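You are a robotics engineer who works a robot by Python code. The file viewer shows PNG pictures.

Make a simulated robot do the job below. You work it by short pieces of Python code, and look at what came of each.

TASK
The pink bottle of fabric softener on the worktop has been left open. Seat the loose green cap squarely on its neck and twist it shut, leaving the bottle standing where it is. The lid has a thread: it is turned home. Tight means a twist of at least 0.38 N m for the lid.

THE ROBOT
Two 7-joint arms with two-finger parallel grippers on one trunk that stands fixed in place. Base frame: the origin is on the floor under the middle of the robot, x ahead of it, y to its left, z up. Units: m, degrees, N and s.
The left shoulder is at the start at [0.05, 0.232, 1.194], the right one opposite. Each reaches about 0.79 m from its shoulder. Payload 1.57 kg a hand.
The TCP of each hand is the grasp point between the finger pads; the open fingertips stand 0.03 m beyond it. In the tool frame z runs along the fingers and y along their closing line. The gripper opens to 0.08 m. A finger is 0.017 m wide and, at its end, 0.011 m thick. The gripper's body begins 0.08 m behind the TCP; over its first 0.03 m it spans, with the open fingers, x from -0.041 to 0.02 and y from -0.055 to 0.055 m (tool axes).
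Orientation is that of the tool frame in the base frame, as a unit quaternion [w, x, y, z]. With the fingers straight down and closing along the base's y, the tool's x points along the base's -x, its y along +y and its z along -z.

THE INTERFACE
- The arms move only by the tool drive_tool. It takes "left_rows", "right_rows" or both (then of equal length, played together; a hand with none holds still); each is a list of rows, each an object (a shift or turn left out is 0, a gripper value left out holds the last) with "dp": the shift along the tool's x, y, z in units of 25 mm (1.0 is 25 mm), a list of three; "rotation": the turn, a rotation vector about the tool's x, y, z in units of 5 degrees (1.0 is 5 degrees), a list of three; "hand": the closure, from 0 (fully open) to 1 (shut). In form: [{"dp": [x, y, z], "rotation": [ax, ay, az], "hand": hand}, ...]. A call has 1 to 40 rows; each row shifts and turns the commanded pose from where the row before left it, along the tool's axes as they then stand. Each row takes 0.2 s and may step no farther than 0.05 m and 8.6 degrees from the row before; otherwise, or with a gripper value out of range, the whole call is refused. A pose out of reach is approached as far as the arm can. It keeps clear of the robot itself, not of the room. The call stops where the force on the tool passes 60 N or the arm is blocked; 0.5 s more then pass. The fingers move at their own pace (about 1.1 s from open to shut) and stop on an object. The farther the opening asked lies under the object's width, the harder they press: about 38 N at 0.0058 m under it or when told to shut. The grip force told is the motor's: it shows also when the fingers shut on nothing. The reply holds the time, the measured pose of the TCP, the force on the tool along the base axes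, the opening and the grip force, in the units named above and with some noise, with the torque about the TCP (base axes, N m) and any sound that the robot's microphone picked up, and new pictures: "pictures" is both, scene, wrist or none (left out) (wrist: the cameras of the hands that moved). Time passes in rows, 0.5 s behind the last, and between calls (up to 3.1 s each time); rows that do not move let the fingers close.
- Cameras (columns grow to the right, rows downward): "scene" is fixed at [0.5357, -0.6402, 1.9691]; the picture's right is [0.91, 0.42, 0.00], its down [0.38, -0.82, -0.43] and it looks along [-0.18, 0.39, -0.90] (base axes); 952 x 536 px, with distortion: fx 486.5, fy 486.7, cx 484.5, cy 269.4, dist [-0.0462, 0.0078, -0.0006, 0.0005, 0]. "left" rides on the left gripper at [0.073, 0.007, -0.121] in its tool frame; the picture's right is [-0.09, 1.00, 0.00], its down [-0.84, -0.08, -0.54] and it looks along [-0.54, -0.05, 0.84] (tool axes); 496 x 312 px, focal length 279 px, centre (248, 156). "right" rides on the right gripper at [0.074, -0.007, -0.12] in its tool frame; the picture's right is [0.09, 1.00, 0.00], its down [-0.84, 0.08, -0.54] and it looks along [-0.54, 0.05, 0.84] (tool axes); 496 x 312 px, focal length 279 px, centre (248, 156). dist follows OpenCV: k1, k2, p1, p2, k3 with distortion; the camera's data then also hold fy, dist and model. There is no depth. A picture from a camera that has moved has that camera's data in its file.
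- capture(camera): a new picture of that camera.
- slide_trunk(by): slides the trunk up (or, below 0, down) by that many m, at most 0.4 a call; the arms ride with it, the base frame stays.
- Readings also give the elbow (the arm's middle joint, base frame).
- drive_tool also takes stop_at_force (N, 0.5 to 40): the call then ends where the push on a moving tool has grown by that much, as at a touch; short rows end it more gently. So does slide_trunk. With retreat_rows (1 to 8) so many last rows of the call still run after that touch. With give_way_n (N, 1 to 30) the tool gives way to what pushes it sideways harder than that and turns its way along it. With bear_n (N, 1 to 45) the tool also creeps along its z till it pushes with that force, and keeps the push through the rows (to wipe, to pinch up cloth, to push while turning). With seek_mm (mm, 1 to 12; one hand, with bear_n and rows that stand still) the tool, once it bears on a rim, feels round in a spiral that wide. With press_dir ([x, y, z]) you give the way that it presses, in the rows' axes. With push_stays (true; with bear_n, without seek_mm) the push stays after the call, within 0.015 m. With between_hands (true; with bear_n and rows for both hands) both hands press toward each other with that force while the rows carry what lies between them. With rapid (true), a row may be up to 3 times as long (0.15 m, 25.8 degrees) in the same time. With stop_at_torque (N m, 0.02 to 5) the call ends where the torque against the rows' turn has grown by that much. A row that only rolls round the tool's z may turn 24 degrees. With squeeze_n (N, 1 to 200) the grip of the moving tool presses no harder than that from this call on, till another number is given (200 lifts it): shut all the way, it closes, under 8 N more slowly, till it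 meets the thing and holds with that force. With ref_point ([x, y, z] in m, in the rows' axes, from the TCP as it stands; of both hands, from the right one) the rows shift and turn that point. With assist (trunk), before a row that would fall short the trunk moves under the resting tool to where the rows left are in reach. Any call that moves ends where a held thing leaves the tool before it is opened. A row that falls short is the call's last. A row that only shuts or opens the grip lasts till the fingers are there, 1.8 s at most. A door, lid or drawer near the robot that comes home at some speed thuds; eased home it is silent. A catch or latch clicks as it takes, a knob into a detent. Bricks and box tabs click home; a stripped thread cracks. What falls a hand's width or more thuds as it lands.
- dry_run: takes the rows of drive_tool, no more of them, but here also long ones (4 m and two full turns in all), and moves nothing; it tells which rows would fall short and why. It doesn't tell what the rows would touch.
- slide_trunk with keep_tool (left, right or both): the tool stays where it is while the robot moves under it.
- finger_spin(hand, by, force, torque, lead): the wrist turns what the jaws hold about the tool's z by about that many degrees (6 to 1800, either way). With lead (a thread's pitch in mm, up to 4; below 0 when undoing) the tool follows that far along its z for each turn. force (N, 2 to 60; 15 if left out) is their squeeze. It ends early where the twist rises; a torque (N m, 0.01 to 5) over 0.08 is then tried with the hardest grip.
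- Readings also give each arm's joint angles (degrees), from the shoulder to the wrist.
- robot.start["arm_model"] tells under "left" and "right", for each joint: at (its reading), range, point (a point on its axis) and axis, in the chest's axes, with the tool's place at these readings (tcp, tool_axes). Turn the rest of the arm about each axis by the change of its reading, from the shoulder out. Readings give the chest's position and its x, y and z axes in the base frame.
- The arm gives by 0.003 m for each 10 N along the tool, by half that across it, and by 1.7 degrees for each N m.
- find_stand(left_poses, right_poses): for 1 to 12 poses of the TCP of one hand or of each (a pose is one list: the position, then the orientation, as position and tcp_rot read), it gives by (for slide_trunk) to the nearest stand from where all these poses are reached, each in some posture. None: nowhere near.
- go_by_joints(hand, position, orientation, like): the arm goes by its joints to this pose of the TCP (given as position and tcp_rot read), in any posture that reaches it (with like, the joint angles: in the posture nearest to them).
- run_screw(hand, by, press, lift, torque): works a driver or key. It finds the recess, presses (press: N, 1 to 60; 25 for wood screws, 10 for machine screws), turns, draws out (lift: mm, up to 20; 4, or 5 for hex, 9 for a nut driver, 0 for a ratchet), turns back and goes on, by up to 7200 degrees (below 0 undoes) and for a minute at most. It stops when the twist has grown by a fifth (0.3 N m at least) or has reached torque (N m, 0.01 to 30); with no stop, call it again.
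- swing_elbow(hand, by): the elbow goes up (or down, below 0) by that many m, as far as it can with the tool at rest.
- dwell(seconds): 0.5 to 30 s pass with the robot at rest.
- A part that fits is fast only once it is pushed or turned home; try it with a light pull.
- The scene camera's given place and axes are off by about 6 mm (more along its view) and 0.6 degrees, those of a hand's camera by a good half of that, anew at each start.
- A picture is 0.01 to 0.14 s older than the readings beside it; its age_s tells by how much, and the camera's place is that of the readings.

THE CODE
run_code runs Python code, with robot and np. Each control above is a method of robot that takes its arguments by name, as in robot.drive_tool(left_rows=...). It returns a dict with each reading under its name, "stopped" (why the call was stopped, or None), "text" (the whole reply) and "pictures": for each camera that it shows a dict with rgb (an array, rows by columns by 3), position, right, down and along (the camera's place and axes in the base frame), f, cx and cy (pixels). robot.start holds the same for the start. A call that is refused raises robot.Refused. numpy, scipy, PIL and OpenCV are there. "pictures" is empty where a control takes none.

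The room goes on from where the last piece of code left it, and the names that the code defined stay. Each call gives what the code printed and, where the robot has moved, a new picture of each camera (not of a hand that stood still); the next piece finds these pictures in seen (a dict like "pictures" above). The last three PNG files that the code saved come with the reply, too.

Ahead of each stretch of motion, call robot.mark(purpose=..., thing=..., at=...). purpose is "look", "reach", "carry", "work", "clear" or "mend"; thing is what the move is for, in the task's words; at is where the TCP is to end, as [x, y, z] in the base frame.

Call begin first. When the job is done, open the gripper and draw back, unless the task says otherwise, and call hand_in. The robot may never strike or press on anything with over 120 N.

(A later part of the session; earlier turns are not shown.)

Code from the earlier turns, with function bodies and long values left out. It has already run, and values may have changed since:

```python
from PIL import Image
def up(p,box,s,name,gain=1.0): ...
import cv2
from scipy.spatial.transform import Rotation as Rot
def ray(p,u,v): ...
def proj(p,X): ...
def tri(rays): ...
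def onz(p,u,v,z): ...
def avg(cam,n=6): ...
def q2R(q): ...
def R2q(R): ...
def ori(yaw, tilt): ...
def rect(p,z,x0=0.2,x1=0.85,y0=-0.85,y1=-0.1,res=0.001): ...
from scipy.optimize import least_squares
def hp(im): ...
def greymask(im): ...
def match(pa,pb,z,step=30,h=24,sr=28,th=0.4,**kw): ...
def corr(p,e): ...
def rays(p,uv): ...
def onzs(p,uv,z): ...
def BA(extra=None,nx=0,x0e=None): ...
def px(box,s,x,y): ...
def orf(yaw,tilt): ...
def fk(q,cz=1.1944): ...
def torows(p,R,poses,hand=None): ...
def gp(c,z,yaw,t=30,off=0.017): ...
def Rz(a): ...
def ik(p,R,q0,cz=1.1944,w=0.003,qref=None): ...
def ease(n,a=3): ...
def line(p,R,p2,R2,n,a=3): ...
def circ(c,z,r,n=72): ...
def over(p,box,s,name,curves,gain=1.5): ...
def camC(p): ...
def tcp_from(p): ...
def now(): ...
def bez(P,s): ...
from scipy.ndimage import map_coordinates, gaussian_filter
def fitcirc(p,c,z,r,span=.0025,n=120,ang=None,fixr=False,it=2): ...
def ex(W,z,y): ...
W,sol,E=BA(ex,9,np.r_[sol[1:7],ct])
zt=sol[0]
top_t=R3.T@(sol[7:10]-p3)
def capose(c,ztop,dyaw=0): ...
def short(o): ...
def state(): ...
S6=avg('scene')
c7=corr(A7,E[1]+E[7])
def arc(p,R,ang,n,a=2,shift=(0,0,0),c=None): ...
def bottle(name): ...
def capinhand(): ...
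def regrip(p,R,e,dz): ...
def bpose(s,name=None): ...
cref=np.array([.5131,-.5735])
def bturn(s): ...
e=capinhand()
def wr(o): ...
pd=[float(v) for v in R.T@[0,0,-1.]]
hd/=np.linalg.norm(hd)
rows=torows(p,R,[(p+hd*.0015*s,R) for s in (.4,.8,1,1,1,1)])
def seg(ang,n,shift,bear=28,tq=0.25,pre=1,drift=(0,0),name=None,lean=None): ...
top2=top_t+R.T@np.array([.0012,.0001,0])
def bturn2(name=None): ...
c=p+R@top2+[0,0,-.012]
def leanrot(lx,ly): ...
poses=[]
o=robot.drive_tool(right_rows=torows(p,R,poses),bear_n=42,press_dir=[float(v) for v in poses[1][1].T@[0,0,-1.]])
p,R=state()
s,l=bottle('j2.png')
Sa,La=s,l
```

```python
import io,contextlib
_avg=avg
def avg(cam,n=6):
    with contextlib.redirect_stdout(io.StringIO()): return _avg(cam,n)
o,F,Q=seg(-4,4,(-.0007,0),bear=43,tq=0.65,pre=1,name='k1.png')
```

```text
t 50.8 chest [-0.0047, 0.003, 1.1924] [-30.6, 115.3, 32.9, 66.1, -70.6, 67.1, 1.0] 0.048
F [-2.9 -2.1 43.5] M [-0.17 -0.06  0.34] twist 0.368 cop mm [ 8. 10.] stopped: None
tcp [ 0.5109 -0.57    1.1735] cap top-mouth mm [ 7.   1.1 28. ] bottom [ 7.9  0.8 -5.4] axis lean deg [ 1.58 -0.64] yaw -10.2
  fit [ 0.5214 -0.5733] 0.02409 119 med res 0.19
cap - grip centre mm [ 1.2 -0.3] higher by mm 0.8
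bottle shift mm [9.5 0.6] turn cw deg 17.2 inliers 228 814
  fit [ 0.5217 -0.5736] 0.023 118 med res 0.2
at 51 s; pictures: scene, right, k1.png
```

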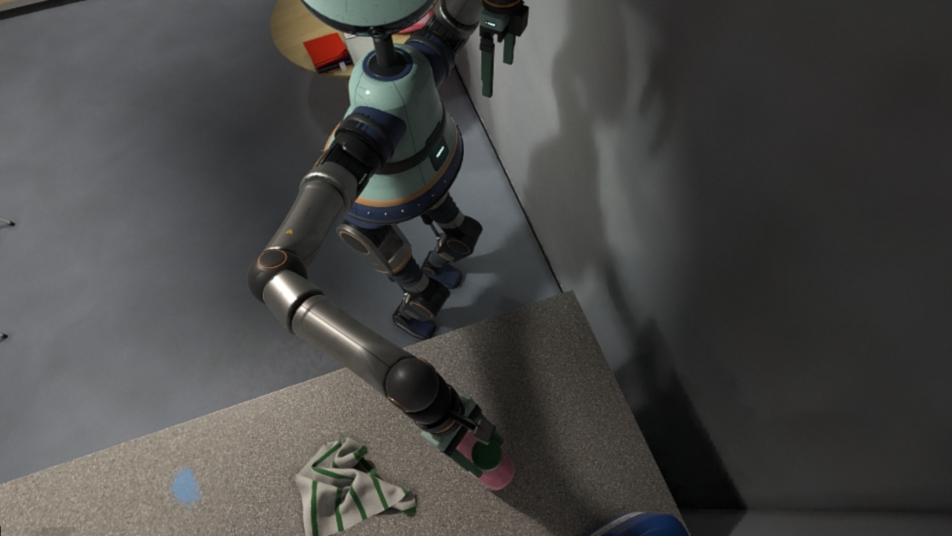

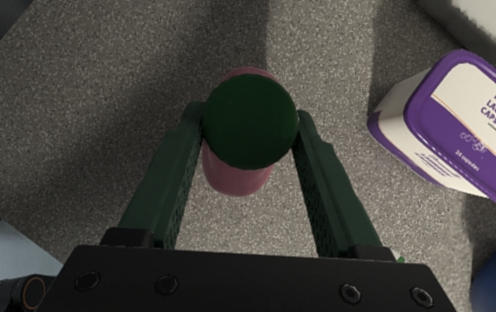

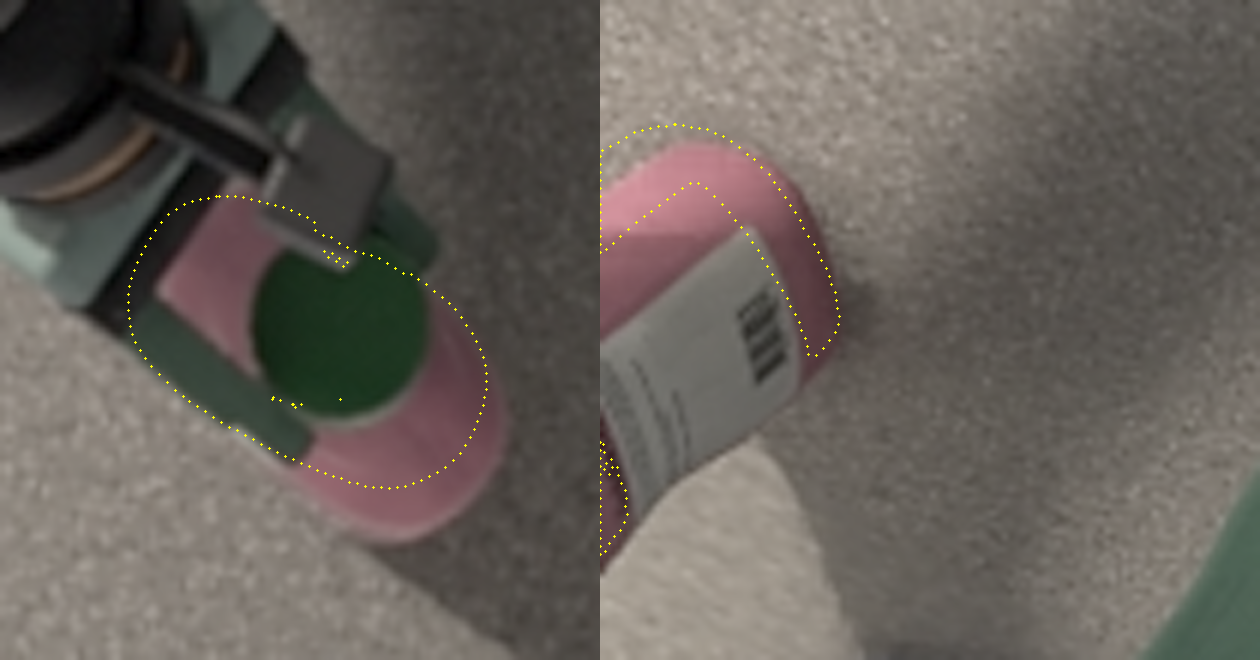

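```python
o,F,Q=seg(-5,5,(-.0002,-.0007),bear=43,tq=0.4,pre=1,name='k2.png')
```

```text
t 52.3 chest [-0.0047, 0.0032, 1.1924] [-29.6, 116.0, 31.2, 68.0, -72.8, 66.3, 7.9] 0.048
F [-1.7  0.4 42.7] M [-0.16 -0.03  0.41] twist 0.413 cop mm [ 2. -2.] stopped: None
tcp [ 0.5114 -0.5691  1.1739] cap top-mouth mm [ 7.3  1.3 28.4] bottom [ 8.2  0.8 -5. ] axis lean deg [ 1.56 -0.73] yaw -14.9
  fit [ 0.5216 -0.5733] 0.02408 120 med res 0.19
cap - grip centre mm [ 1.2 -0.5] higher by mm 0.8
bottle shift mm [ 8.9 -0.7] turn cw deg 14.3 inliers 285 814
  fit [ 0.5222 -0.5727] 0.02311 119 med res 0.22
at 52 s; pictures: scene, right, k2.png
```

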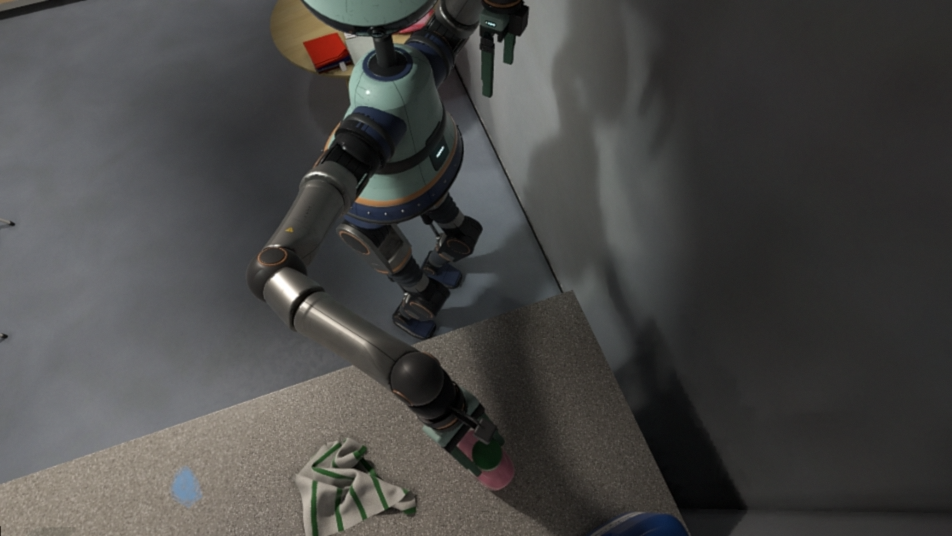

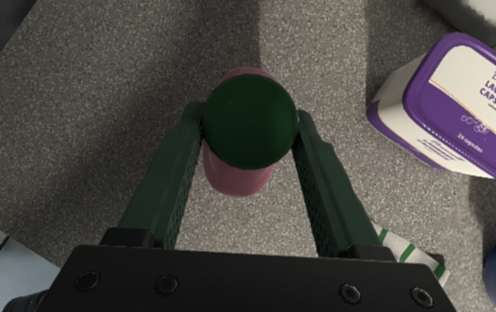

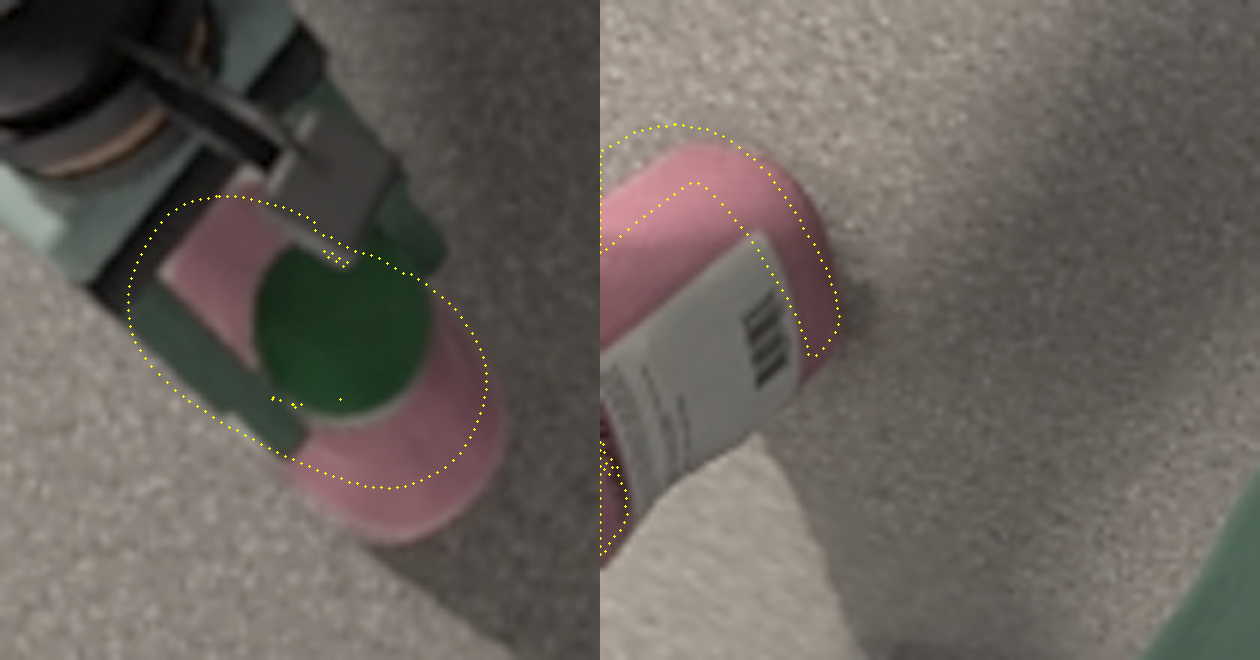

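```python
for i in range(3):
    o=robot.dwell(seconds=0.5);print(o['t'],end=' ');wr(o)
def edgepts(q,c,z=1.065):
    im=q['rgb'].astype(float);pts=[]
    rr=np.linspace(.02,.075,111)
    for t in np.radians(np.arange(0,360,2)):
        X=np.stack([c[0]+rr*np.cos(t),c[1]+rr*np.sin(t),np.full(len(rr),z)],1);uv=proj(q,X)
        v=np.stack([map_coordinates(im[...,k],[uv[:,1],uv[:,0]],order=1) for k in range(3)],1)
        f=(v[:,0]-v[:,1])/(v[:,0]+v[:,1]+1);idx=np.where(f>.115)[0]
        if len(idx)<2: continue
        i=idx[-1]
        if i+12>=len(rr): continue
        if not(np.all(f[i+6:i+12]>0.0) and np.all(f[i+6:i+12]<.09) and v[i+6:i+12].mean()>35): continue
        pts.append(X[i,:2]+(X[i+1,:2]-X[i,:2])*(f[i]-.115)/(f[i]-f[i+1]))
    return np.array(pts)
def sef(P,x,shape):
    d=(P-x[:2])@Rz(x[2])[:2,:2];a,b,n=shape
    k=((np.abs(d[:,0])/a)**n+(np.abs(d[:,1])/b)**n)**(1/n)
    return (np.linalg.norm(d,axis=1)*(1-1/k))*1000
P=edgepts(W['s0'],cref)
s0f=least_squares(lambda x:sef(P,x[:3],x[3:]),[*cref,0.5,.056,.033,2.4],loss='cauchy',f_scale=.4,x_scale=[.001,.001,1,.001,.001,.1]);print(s0f.x,len(P),np.median(abs(s0f.fun)))
def yawfit(q,c,a0=-18,lab=''):
    P=edgepts(q,c);sh_=s0f.x[3:]
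    r=least_squares(lambda x:np.r_[sef(P,x[:3],sh_*[x[3],x[3],1]),(x[3]-1)*20],[*c,a0,1],loss='cauchy',f_scale=.4,x_scale=[.001,.001,1,.01])
    print(lab,'shift',((r.x[:2]-s0f.x[:2])*1000).round(1),'yaw',(r.x[2]-s0f.x[2]).round(1),'scale',r.x[3].round(3),len(P),np.median(abs(r.fun)).round(2));return r.x
cc=np.array([.522,-.573])
Ab,Sb,Lb=avg('right'),avg('scene'),avg('left')
yawfit(corr(S6,E[0]),cref,0.5,'S6');yawfit(c7,cref,.5,'A7')
yawfit(corr(Sa,E[0]),cc,lab='scene before');yawfit(corr(Sb,E[0]),cc,lab='scene now');yawfit(corr(Ab,E[1]+E[7]),cc,lab='hand now')
bturn2('k3.png');
```

```text
52.8 F [-1.5 -0.9 41.9] M [-0.15 -0.02  0.37] twist 0.384 cop mm [1. 5.] stopped: None
53.3 F [-2.1  0.4 43.3] M [-0.17  0.    0.37] twist 0.374 cop mm [ 3. -2.] stopped: None
53.8 F [-1.9  0.9 42.1] M [-0.18 -0.04  0.39] twist 0.389 cop mm [ 3. -5.] stopped: None
[ 0.5128 -0.5731 -3.1982  0.0581  0.0338  2.6004] 174 0.14915638799846326
S6 shift [-0.1 -1.1] yaw 1.2 scale 0.997 170 0.29
A7 shift [ 2.  -1.7] yaw 2.0 scale 1.021 43 0.09
scene before shift [8.2 1.2] yaw -19.1 scale 1.025 50 0.26
scene now shift [9.3 1.5] yaw -21.4 scale 1.014 72 0.36
hand now shift [ 9.5 -0.9] yaw -16.5 scale 1.002 76 0.14
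at 54 s; pictures: scene, k3.png
```

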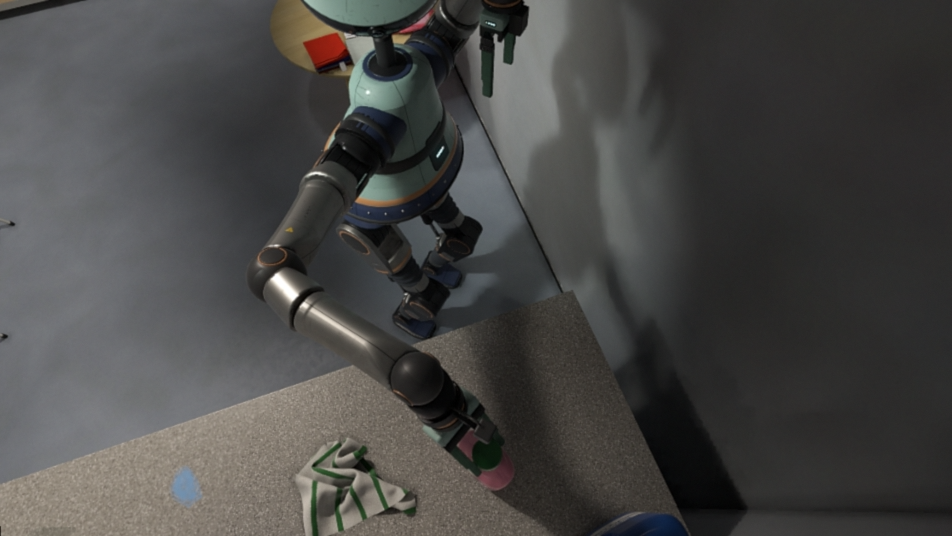

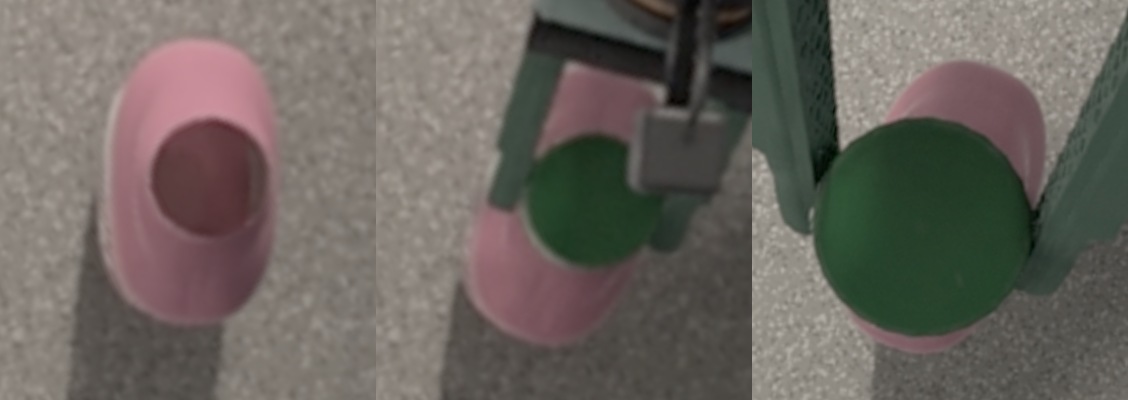

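```python
p,R=now();c=p+R@top2+[0,0,-.012];poses=[]
for s_ in (.35,.7,1):
    L_=leanrot(-.4*s_,.2*s_);poses.append((c+L_@(p-c)+np.array([.0001,-.0009,-.0032])*s_,L_@R))
o=robot.drive_tool(right_rows=torows(p,R,poses));F,Q=wr(o);p,R=state();capinhand()
yawfit(corr(avg('right'),E[1]+E[7]),cc,lab='hand');yawfit(corr(avg('scene'),E[0]),cc,lab='scene');
```

```text
F [-2.   0.3 47.1] M [-0.22 -0.14  0.34] twist 0.345 cop mm [ 5. -2.] stopped: None
tcp [ 0.5117 -0.5689  1.1739] cap top-mouth mm [ 7.5  1.4 28.4] bottom [ 8.5  1.  -5. ] axis lean deg [ 1.62 -0.71] yaw -15.4
  fit [ 0.5218 -0.5731] 0.0241 118 med res 0.17
cap - grip centre mm [ 1.2 -0.5] higher by mm 0.9
hand shift [ 9.8 -0.6] yaw -16.7 scale 1.002 77 0.13
scene shift [9.  0.4] yaw -18.0 scale 1.009 71 0.32
at 55 s; pictures: scene
```

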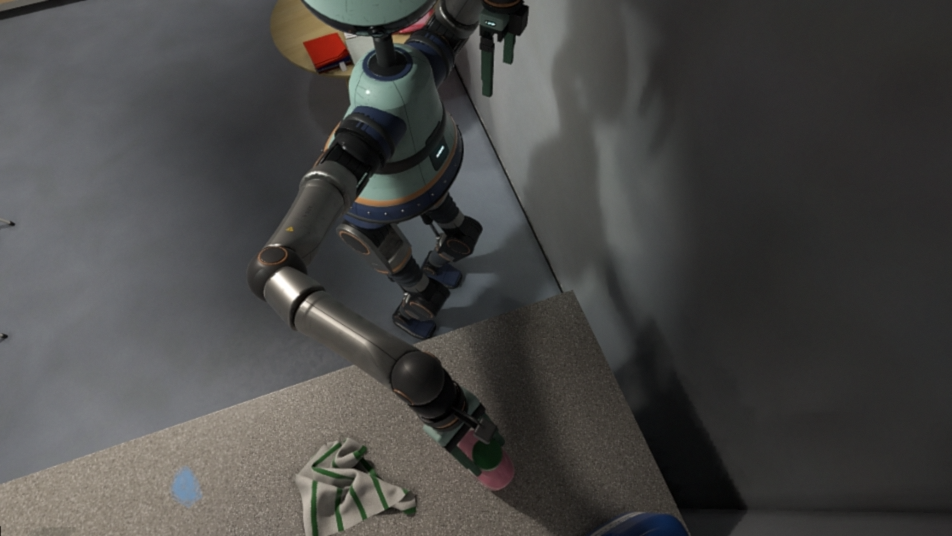

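```python
def meas():
    a=avg('right');s=avg('scene');yawfit(corr(a,E[1]+E[7]),cc,lab='hand');yawfit(corr(s,E[0]),cc,lab='scene');LOG.append((a,s))
LOG=[];meas()
def twist(ang,n,dz=0,shift=(0,0),tq=.35):
    p,R=now();c=p+R@top2+[0,0,-.012];poses=[];k=dz/.0032
    for s_ in ((.5,1) if dz else (1,)):
        L_=leanrot(-.3*k*s_,.2*k*s_);poses.append((c+L_@(p-c)+(np.array([0,-.0008,-.0032])*k+np.r_[shift,0])*s_,L_@R))
    pp,RR=poses[-1]
    poses+=arc(pp,RR,ang,n,a=1,c=pp+RR@top2)
    if not dz: poses=poses[1:]
    o=robot.drive_tool(right_rows=torows(p,R,poses),stop_at_torque=tq);F,Q=wr(o);state();capinhand();meas();return o
o=twist(-6,6,dz=.004);short(o)
```

```text
hand shift [ 9.7 -0.6] yaw -16.7 scale 1.002 77 0.13
scene shift [9.  0.3] yaw -17.7 scale 1.008 72 0.32
F [-2.1  1.3 50.4] M [-0.09 -0.33  0.46] twist 0.459 cop mm [ 8. -3.] stopped: None
tcp [ 0.5134 -0.5671  1.1724] cap top-mouth mm [ 8.9  2.4 26.9] bottom [ 9.9  1.9 -6.5] axis lean deg [ 1.75 -0.84] yaw -20.6
  fit [ 0.5232 -0.5722] 0.02412 119 med res 0.2
cap - grip centre mm [ 1.2 -0.5] higher by mm 1.0
hand shift [11.2  0.1] yaw -19.3 scale 0.998 82 0.15
scene shift [11.  -0.1] yaw -19.6 scale 0.996 71 0.31
t: 56.5
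right_position: [0.5141, -0.57, 1.1723]
right_tcp_rot: [0.049, 0.947, -0.171, 0.268]
right_ft_force: [-2.1, 1.3, 50.4]
right_wrist_torque: [-0.09, -0.33, 0.46]
right_gripper_width: 0.048
right_gripper_force: 37.3
right_joint angles: [-29.0, 117.6, 29.2, 69.6, -74.9, 65.4, 16.4]
right_elbow: [0.1344, -0.4873, 1.3121]
right joints allow a turn about the tool's z of: [160.0, -190.0]
chest position: [-0.0035, 0.0043, 1.1919]
at 56 s; pictures: scene, right
```

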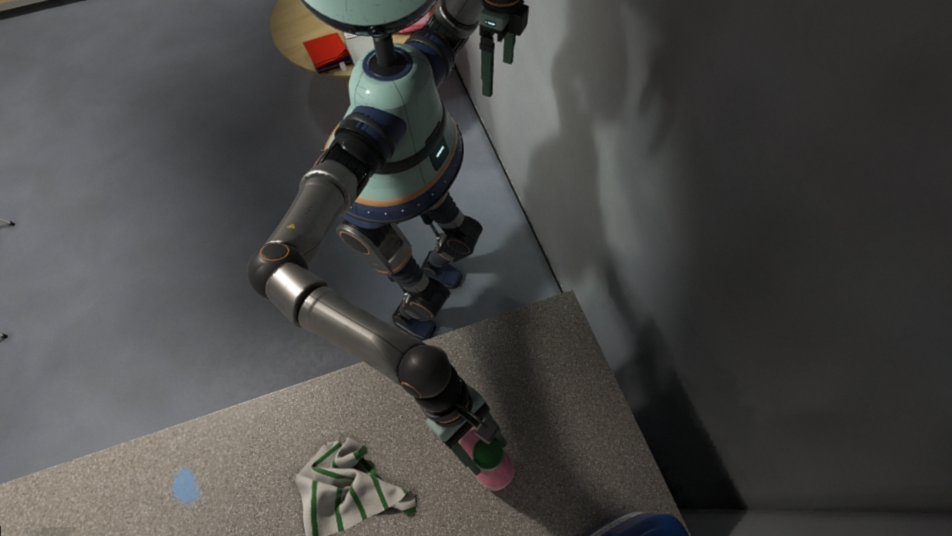

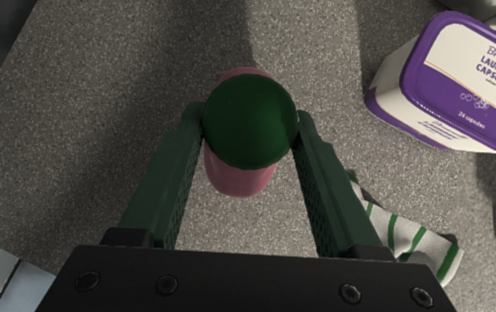

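```python
o=twist(-4.5,5,dz=.004,shift=(-.0004,0),tq=.25)
o=robot.dwell(seconds=0.5);wr(o);
```

```text
F [ 1.8 -0.7  4.6] M [-0.19 -0.05  0.04] twist 0.036 cop mm [-40.   2.] stopped: stopped in row 7 (right hand): the arm was blocked; the commanded pose is now the measured one
tcp [ 0.5199 -0.5716  1.1739] cap top-mouth mm [14.9 -2.8 28.4] bottom [16.1 -3.3 -4.9] axis lean deg [ 2.04 -0.89] yaw -24.6
  fit [ 0.5292 -0.5776] 0.02415 120 med res 0.19
cap - grip centre mm [ 1.2 -0.7] higher by mm 1.2
hand shift [17.8 -5.4] yaw -22.5 scale 1.006 89 0.22
scene shift [15.9 -3.8] yaw -22.6 scale 1.005 64 0.31
F [ 1.5 -0.2  8.4] M [-0.12  0.05 -0.01] twist -0.016 cop mm [-33.  -2.] stopped: None
at 59 s; pictures: scene, right, left
```

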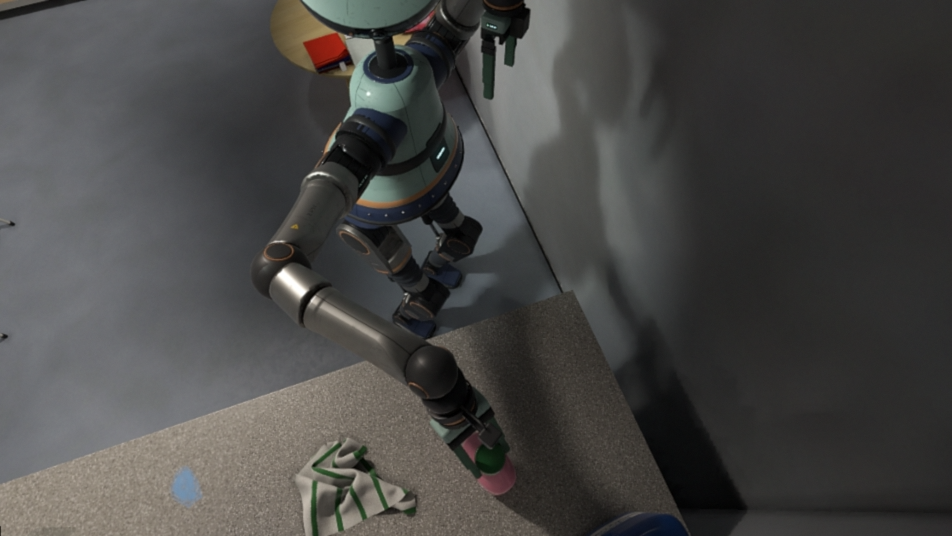

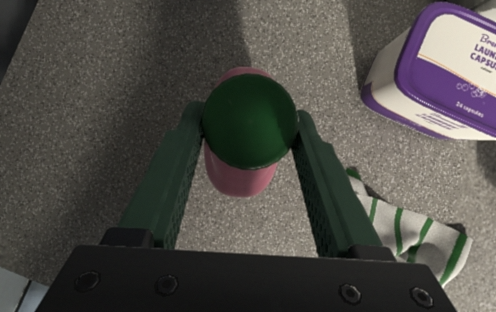

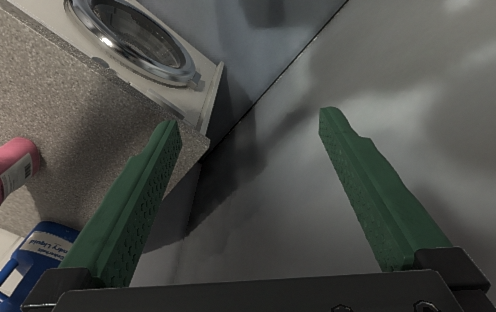

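```python
p,R=state();meas();c=p+R@top2+[0,0,-.012]
L_=leanrot(-.5,.25);pu=c+L_@(p-c)+[0,0,.007];Ru=L_@R
poses=line(p,R,pu,Ru,2,1)+arc(pu,Ru,22.5,9,a=2,c=pu+Ru@top2,shift=(-.0165,.0048,0))
robot.mark(purpose='mend',thing='pink bottle of fabric softener',at=[float(v) for v in poses[-1][0]-[0,0,.007]])
o=robot.drive_tool(right_rows=torows(p,R,poses));short(o);wr(o);p,R=state();capinhand();meas();bottle('m1.png');
```

```text
tcp [ 0.52   -0.5705  1.1726] cap top-mouth mm [15.1 -1.7 27.1] bottom [16.2 -2.1 -6.3] axis lean deg [ 1.93 -0.71] yaw -24.3
hand shift [17.6 -3.9] yaw -22.5 scale 1.001 87 0.19
scene shift [16.5 -4.7] yaw -21.1 scale 0.999 62 0.37
t: 61.7
right_position: [0.502, -0.5744, 1.1724]
right_tcp_rot: [0.003, 0.963, -0.022, 0.267]
right_ft_force: [-0.1, -0.5, 0.3]
right_wrist_torque: [-0.04, -0.17, 0.03]
right_gripper_width: 0.0481
right_gripper_force: 37.7
right_joint angles: [-27.4, 113.3, 31.9, 66.0, -67.2, 69.8, -8.5]
right_elbow: [0.1254, -0.4988, 1.2944]
right joints allow a turn about the tool's z of: [210.0, -160.0]
chest position: [0.0008, -0.0008, 1.1923]
stops so far: 1
F [-0.1 -0.5  0.3] M [-0.04 -0.17  0.03] twist 0.035 cop mm [27. 13.] stopped: None
tcp [ 0.5022 -0.5709  1.1737] cap top-mouth mm [-1.3  1.5 28. ] bottom [-0.7  1.6 -5.4] axis lean deg [1.13 0.2 ] yaw -1.9
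  fit [ 0.5131 -0.5727] 0.02408 119 med res 0.19
cap - grip centre mm [ 1.3 -0.1] higher by mm 0.7
hand shift [ 0.2 -0.2] yaw -1.4 scale 1.002 80 0.08
scene shift [-1.  -0.7] yaw -1.7 scale 0.986 59 0.28
at 62 s; pictures: scene, right, m1.png
```

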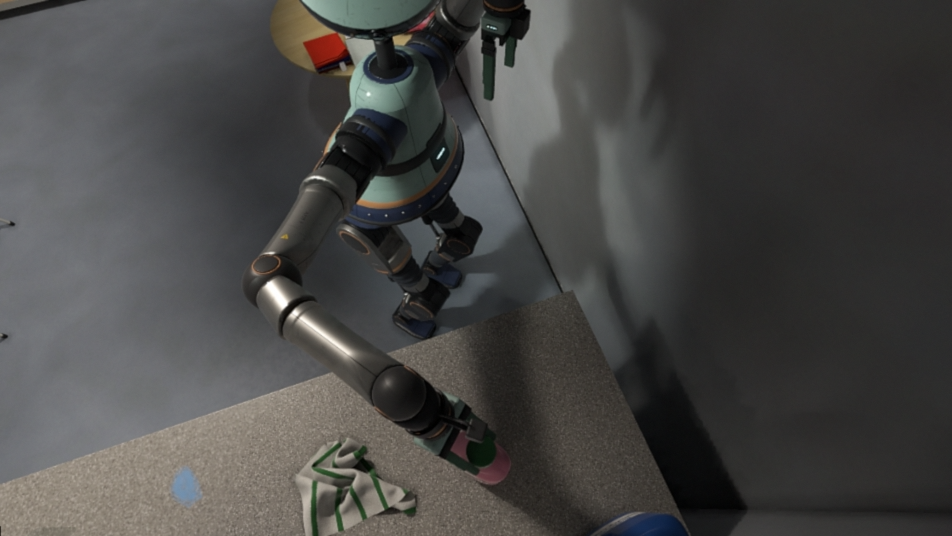

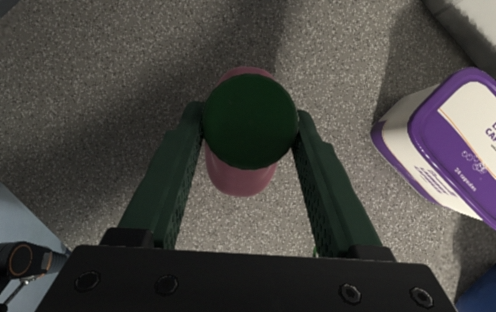

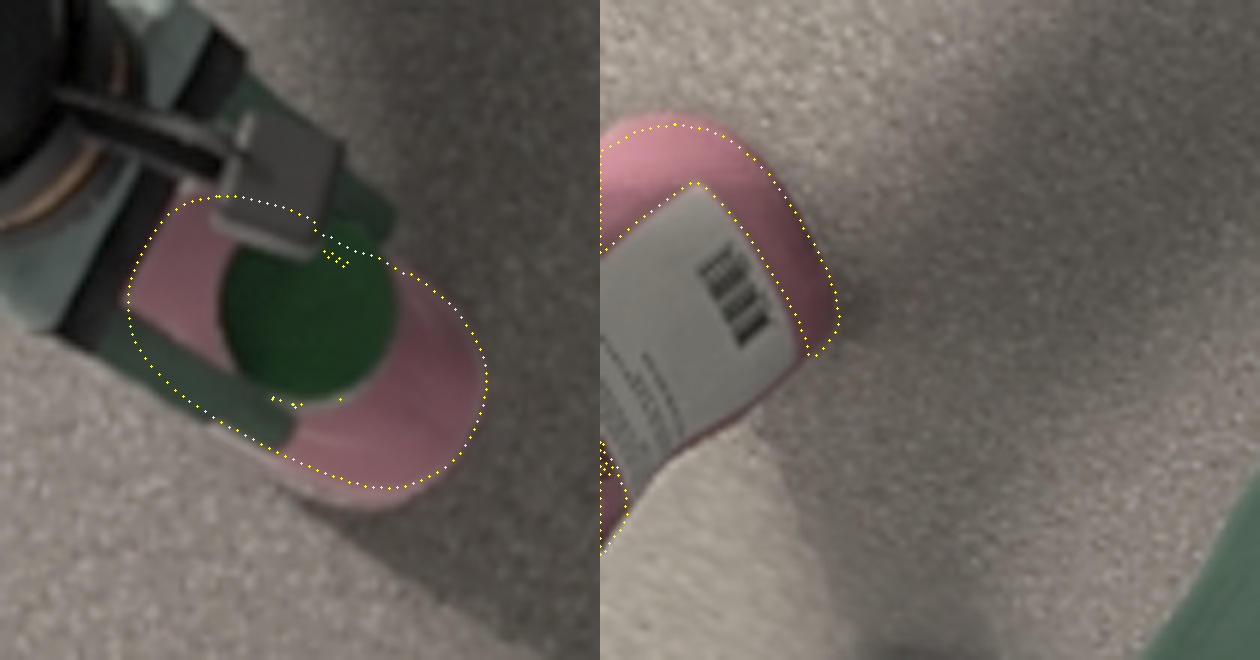

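```python
ref=corr(LOG[-1][0],E[1]+E[7]);ims=[]
for i,(a,s) in enumerate(LOG):
    q=dict(ref);q['rgb']=a['rgb'];yawfit(q,cref,-3,lab=str(i))
    f=a['rgb'][55:210,185:315];ims.append(cv2.resize(((f/255)**(1/1.6)*255).astype(np.uint8),None,fx=3,fy=3,interpolation=cv2.INTER_CUBIC))
Image.fromarray(np.hstack(ims)).save('n1.png')
def pk(a):
    f=a['rgb'][55:210,185:315];return cv2.resize(np.clip((f[...,0]-f[...,1])/(f[...,0]+f[...,1]+1)*1000,0,255).astype(np.uint8),None,fx=6,fy=6,interpolation=cv2.INTER_CUBIC)
Image.fromarray(np.hstack([np.dstack([pk(LOG[i][0]),pk(LOG[-1][0]),pk(LOG[-1][0])]) for i in (1,-2)])).save('n2.png')
```

```text
0 shift [-0.3  1. ] yaw -4.1 scale 1.0 77 0.16
1 shift [-0.3  0.8] yaw -1.2 scale 1.001 79 0.16
2 shift [-0.4  0.5] yaw -0.1 scale 1.003 81 0.24
3 shift [-0.5  0.5] yaw -0.2 scale 1.003 81 0.23
4 shift [ 0.2 -0.2] yaw -1.4 scale 1.002 84 0.09
at 62 s; pictures: n1.png, n2.png
```

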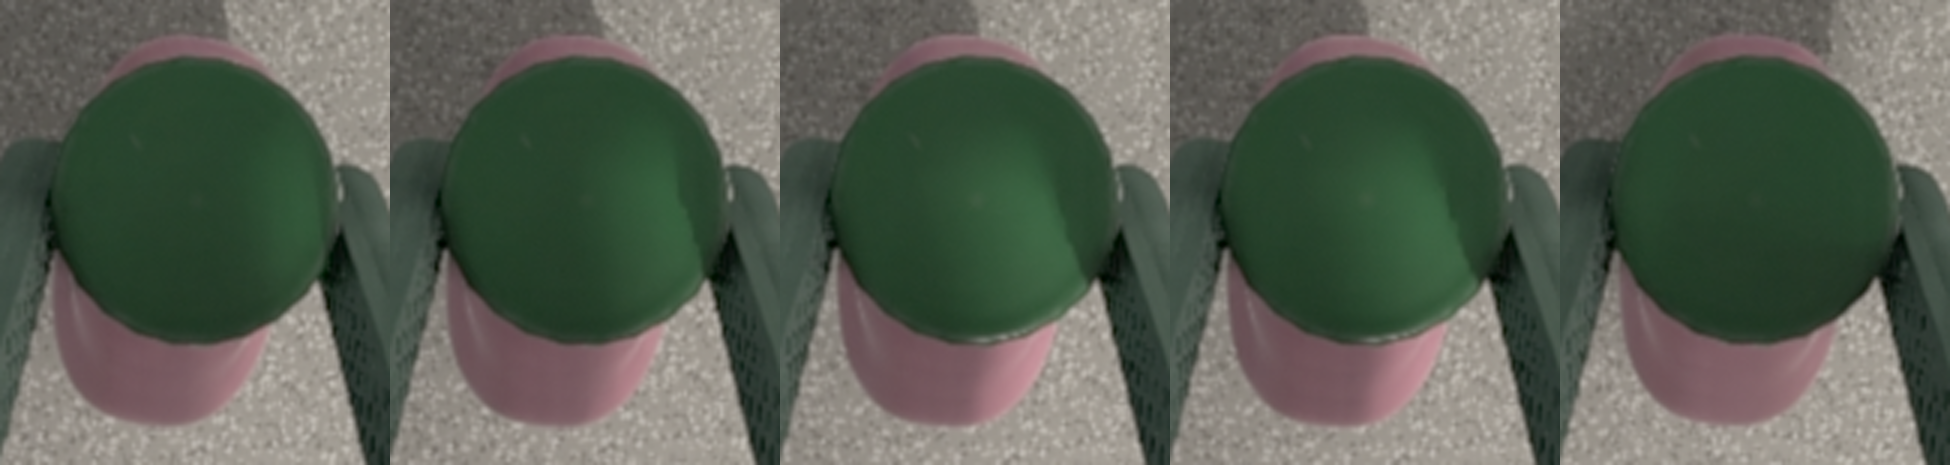

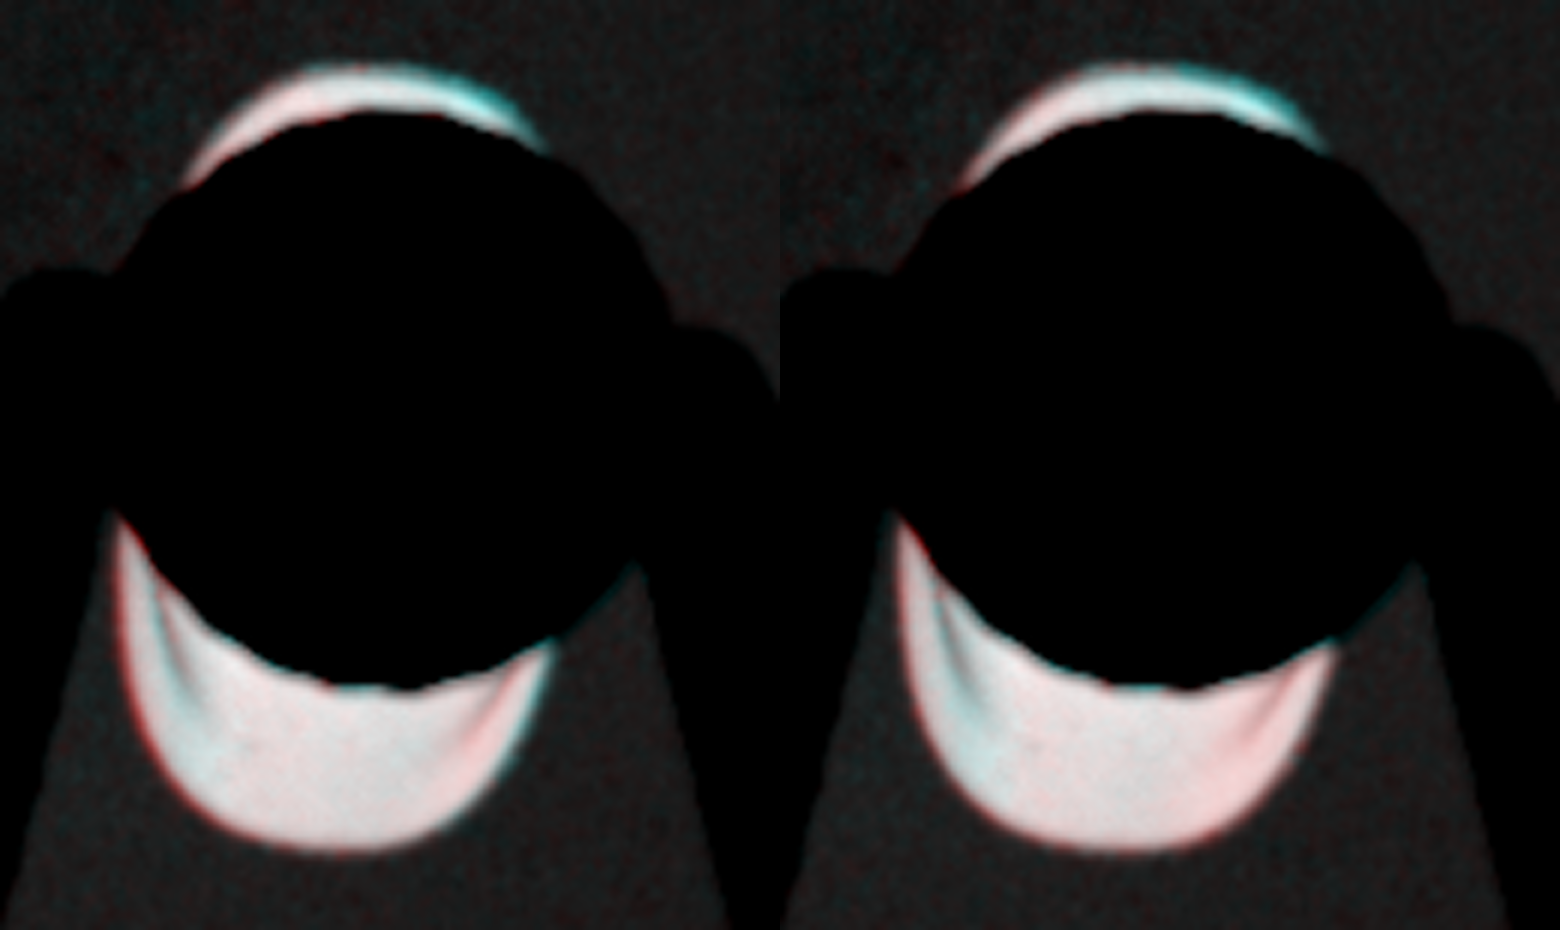

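```python
p,R=now();robot.mark(purpose='work',thing='green cap',at=[float(v) for v in p])
sh_=np.array([-.0003,-.0012,0])
poses=[(p+sh_*s_,R) for s_ in (.4,.8,1)]+arc(p+sh_,R,-7,5,a=1,c=p+sh_+R@top2)
o=robot.drive_tool(right_rows=torows(p,R,poses),bear_n=12,press_dir=[float(v) for v in R.T@[0,0,-1.]]);wr(o);state();capinhand();meas()
q=dict(ref);q['rgb']=LOG[-1][0]['rgb'];yawfit(q,cref,-3,lab='relative to hand');
```

```text
F [ 0.6 -0.7 12.7] M [ 0.1  -0.14  0.17] twist 0.175 cop mm [-7. 16.] stopped: None
tcp [ 0.4999 -0.5679  1.1716] cap top-mouth mm [-3.9  3.4 26. ] bottom [-2.7  3.4 -7.3] axis lean deg [2.05 0.09] yaw -8.0
  fit [ 0.5105 -0.5709] 0.0241 119 med res 0.01
cap - grip centre mm [ 1.3 -0.2] higher by mm 0.9
hand shift [-1.1  1.6] yaw -8.0 scale 0.995 77 0.1
scene shift [-0.6  0.8] yaw -10.3 scale 0.98 69 0.33
relative to hand shift [-0.2 -0.3] yaw -1.6 scale 1.002 81 0.11
at 64 s; pictures: scene, right
```

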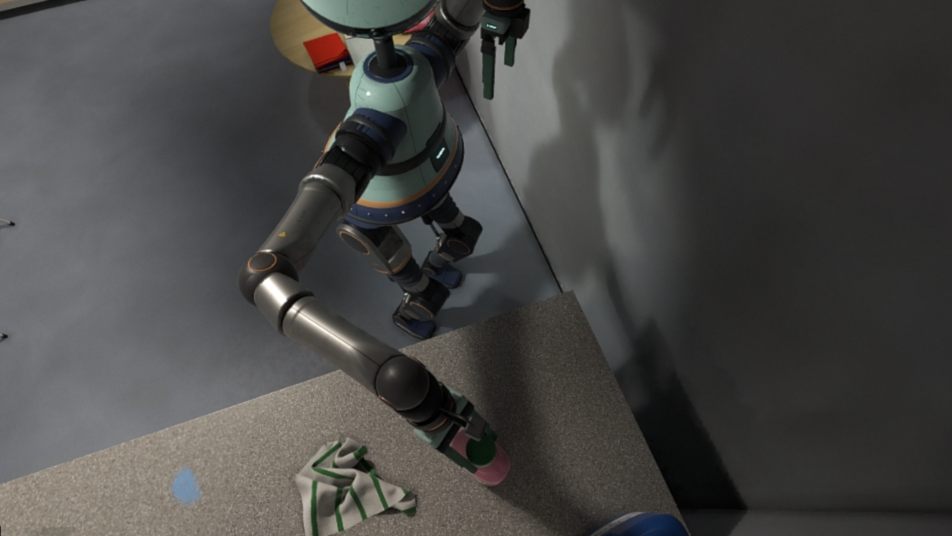

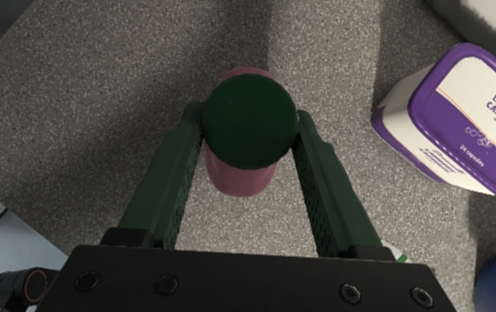

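```python
p,R=now();pu=p+np.array([.0006,.0006,.009])
poses=line(p,R,pu,R,2,1)+arc(pu,R,7.5,4,a=1,c=pu+R@top2)
o=robot.drive_tool(right_rows=torows(p,R,poses));F,Q=wr(o);p,R=state();meas()
q=dict(ref);q['rgb']=LOG[-1][0]['rgb'];yawfit(q,cref,-3,lab='relative to hand')
if abs(F[2])<4:
    pe=p-0.10*R[:,2]+np.array([-.07,.025,-.02])
    poses=[(bez([p,p-0.09*R[:,2],pe],s_),R) for s_ in ease(8)]
    rows=[{'hand':0.1}]+torows(p,R,poses,0.0)
    d=robot.dry_run(right_rows=rows);print(d['text'])
    if 'fall short' not in d['text']:
        robot.mark(purpose='clear',thing='green cap',at=[float(v) for v in pe])
        o=robot.drive_tool(right_rows=rows);short(o)
        s,l=bottle('z1.png');yawfit(corr(s,E[0]),cref,-3,'final');fitcirc(corr(s,E[0]),cref,1.175,.0235,span=.004)
        up(avg('right'),None,3,'z2.png',1.5)
```

```text
F [ 1.  -0.6  1.8] M [-0.13 -0.43 -0.07] twist -0.066 cop mm [17.  3.] stopped: None
tcp [ 0.5028 -0.5728  1.1726] cap top-mouth mm [-0.7 -0.4 27. ] bottom [ 0.3 -0.3 -6.3] axis lean deg [1.8  0.11] yaw -1.5
hand shift [ 1.9 -2.6] yaw -1.2 scale 0.999 80 0.08
scene shift [ 0.9 -1.3] yaw -4.1 scale 0.974 62 0.27
relative to hand shift [-0.1 -0.6] yaw -1.7 scale 1.002 82 0.08
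every row is in reach
t: 68.0
right_position: [0.3775, -0.5472, 1.2388]
right_tcp_rot: [0.0, 0.964, -0.018, 0.266]
right_ft_force: [0.1, 0.1, -0.5]
right_wrist_torque: [0.01, 0.01, -0.01]
right_gripper_width: 0.08
right_gripper_force: 0.0
right_joint angles: [14.7, 94.4, 27.1, 87.7, -86.7, 100.9, 1.6]
right_elbow: [0.0584, -0.5257, 1.2289]
right joints allow a turn about the tool's z of: [170.0, -170.0]
chest position: [0.0008, -0.0003, 1.1921]
stops so far: 1
final shift [-1.6 -2.2] yaw -4.0 scale 1.002 134 0.29
  fit [ 0.5118 -0.5753] 0.02316 120 med res 0.12
at 68 s; pictures: scene, right, z1.png, z2.png
```

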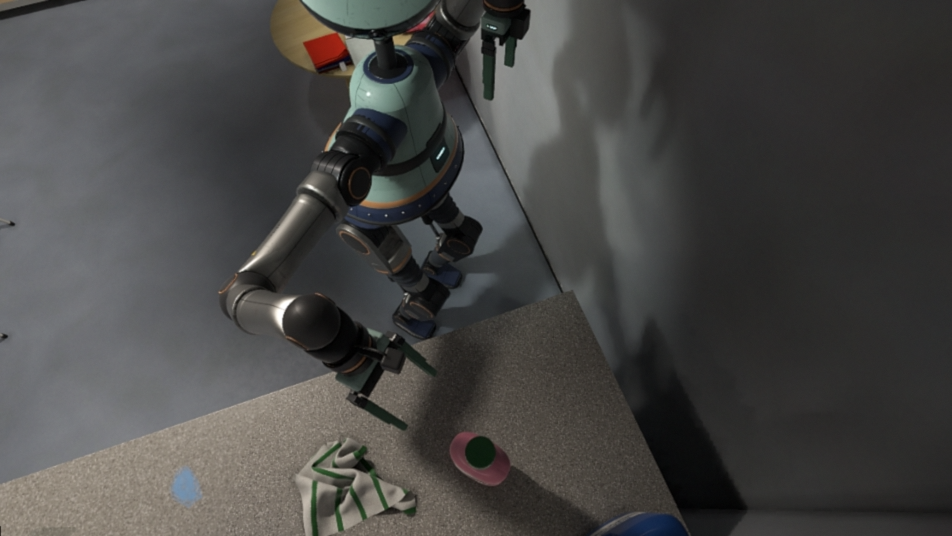

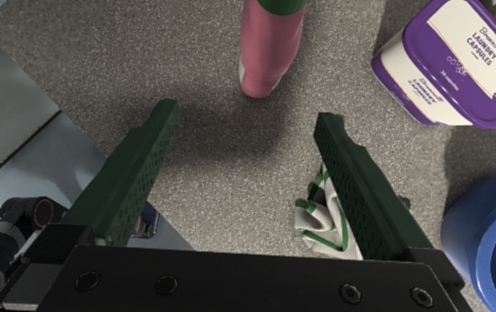

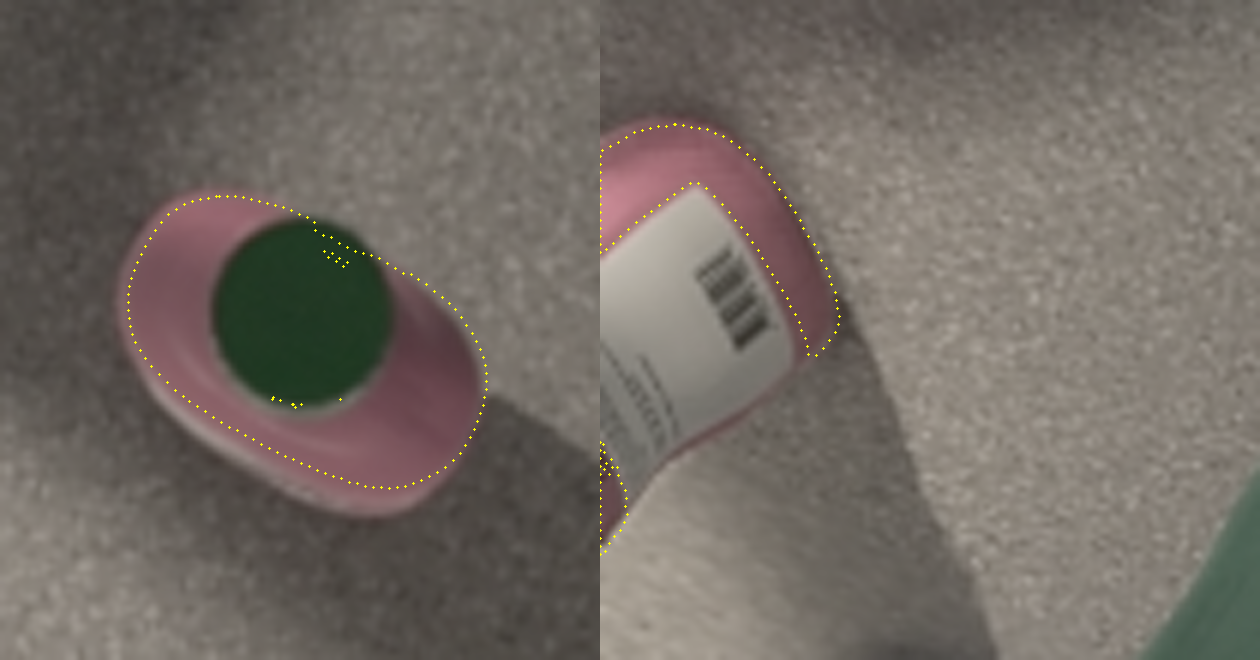

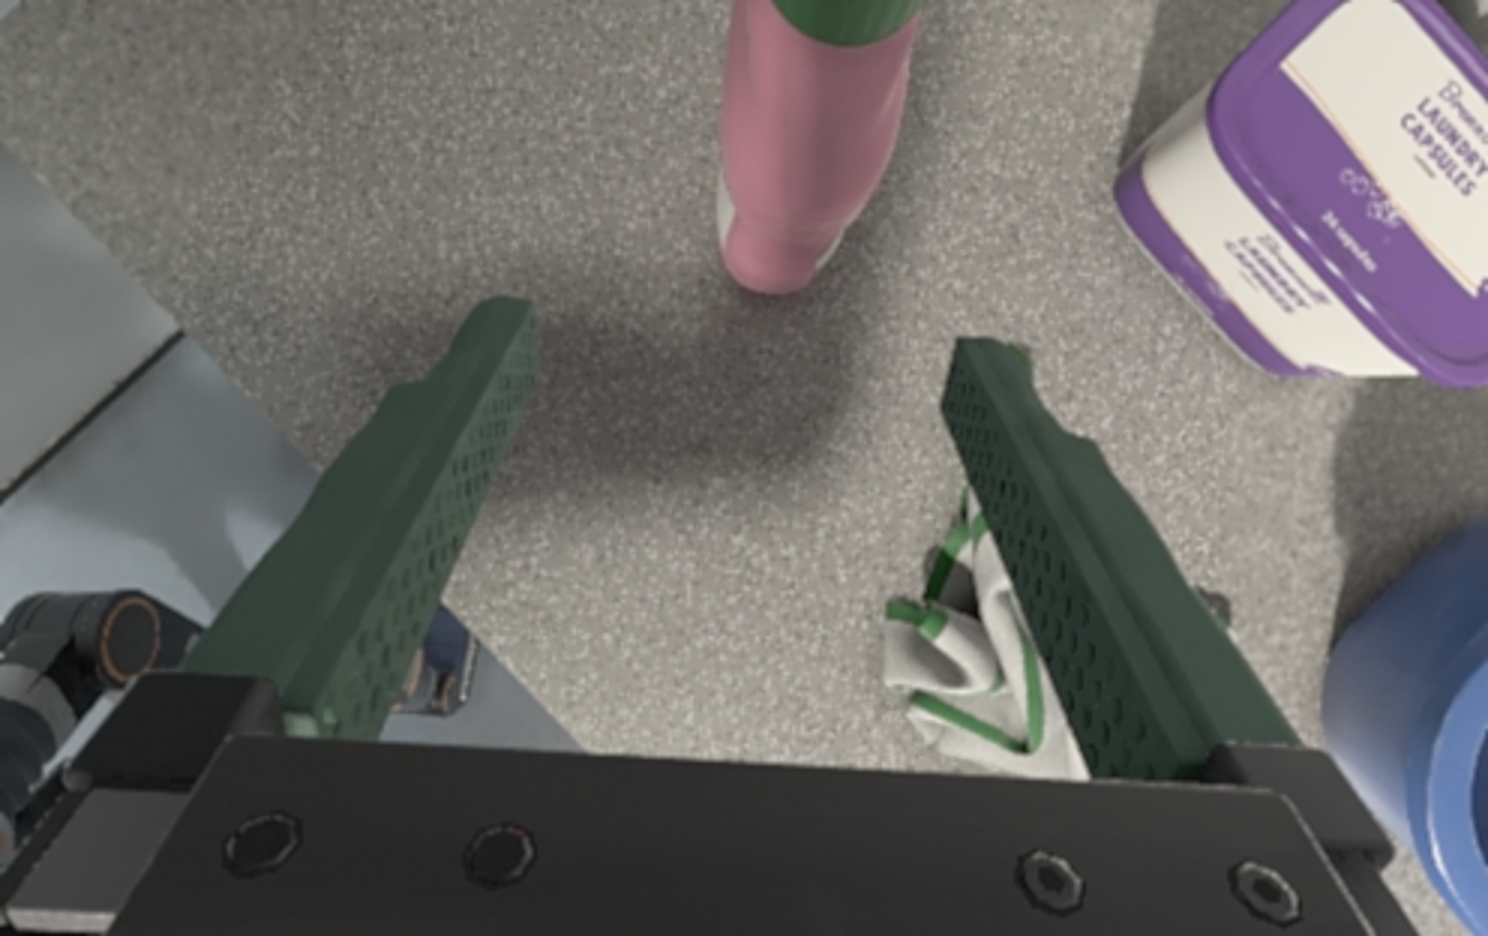

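Request:
hand_in()

```text
Handed in.
```

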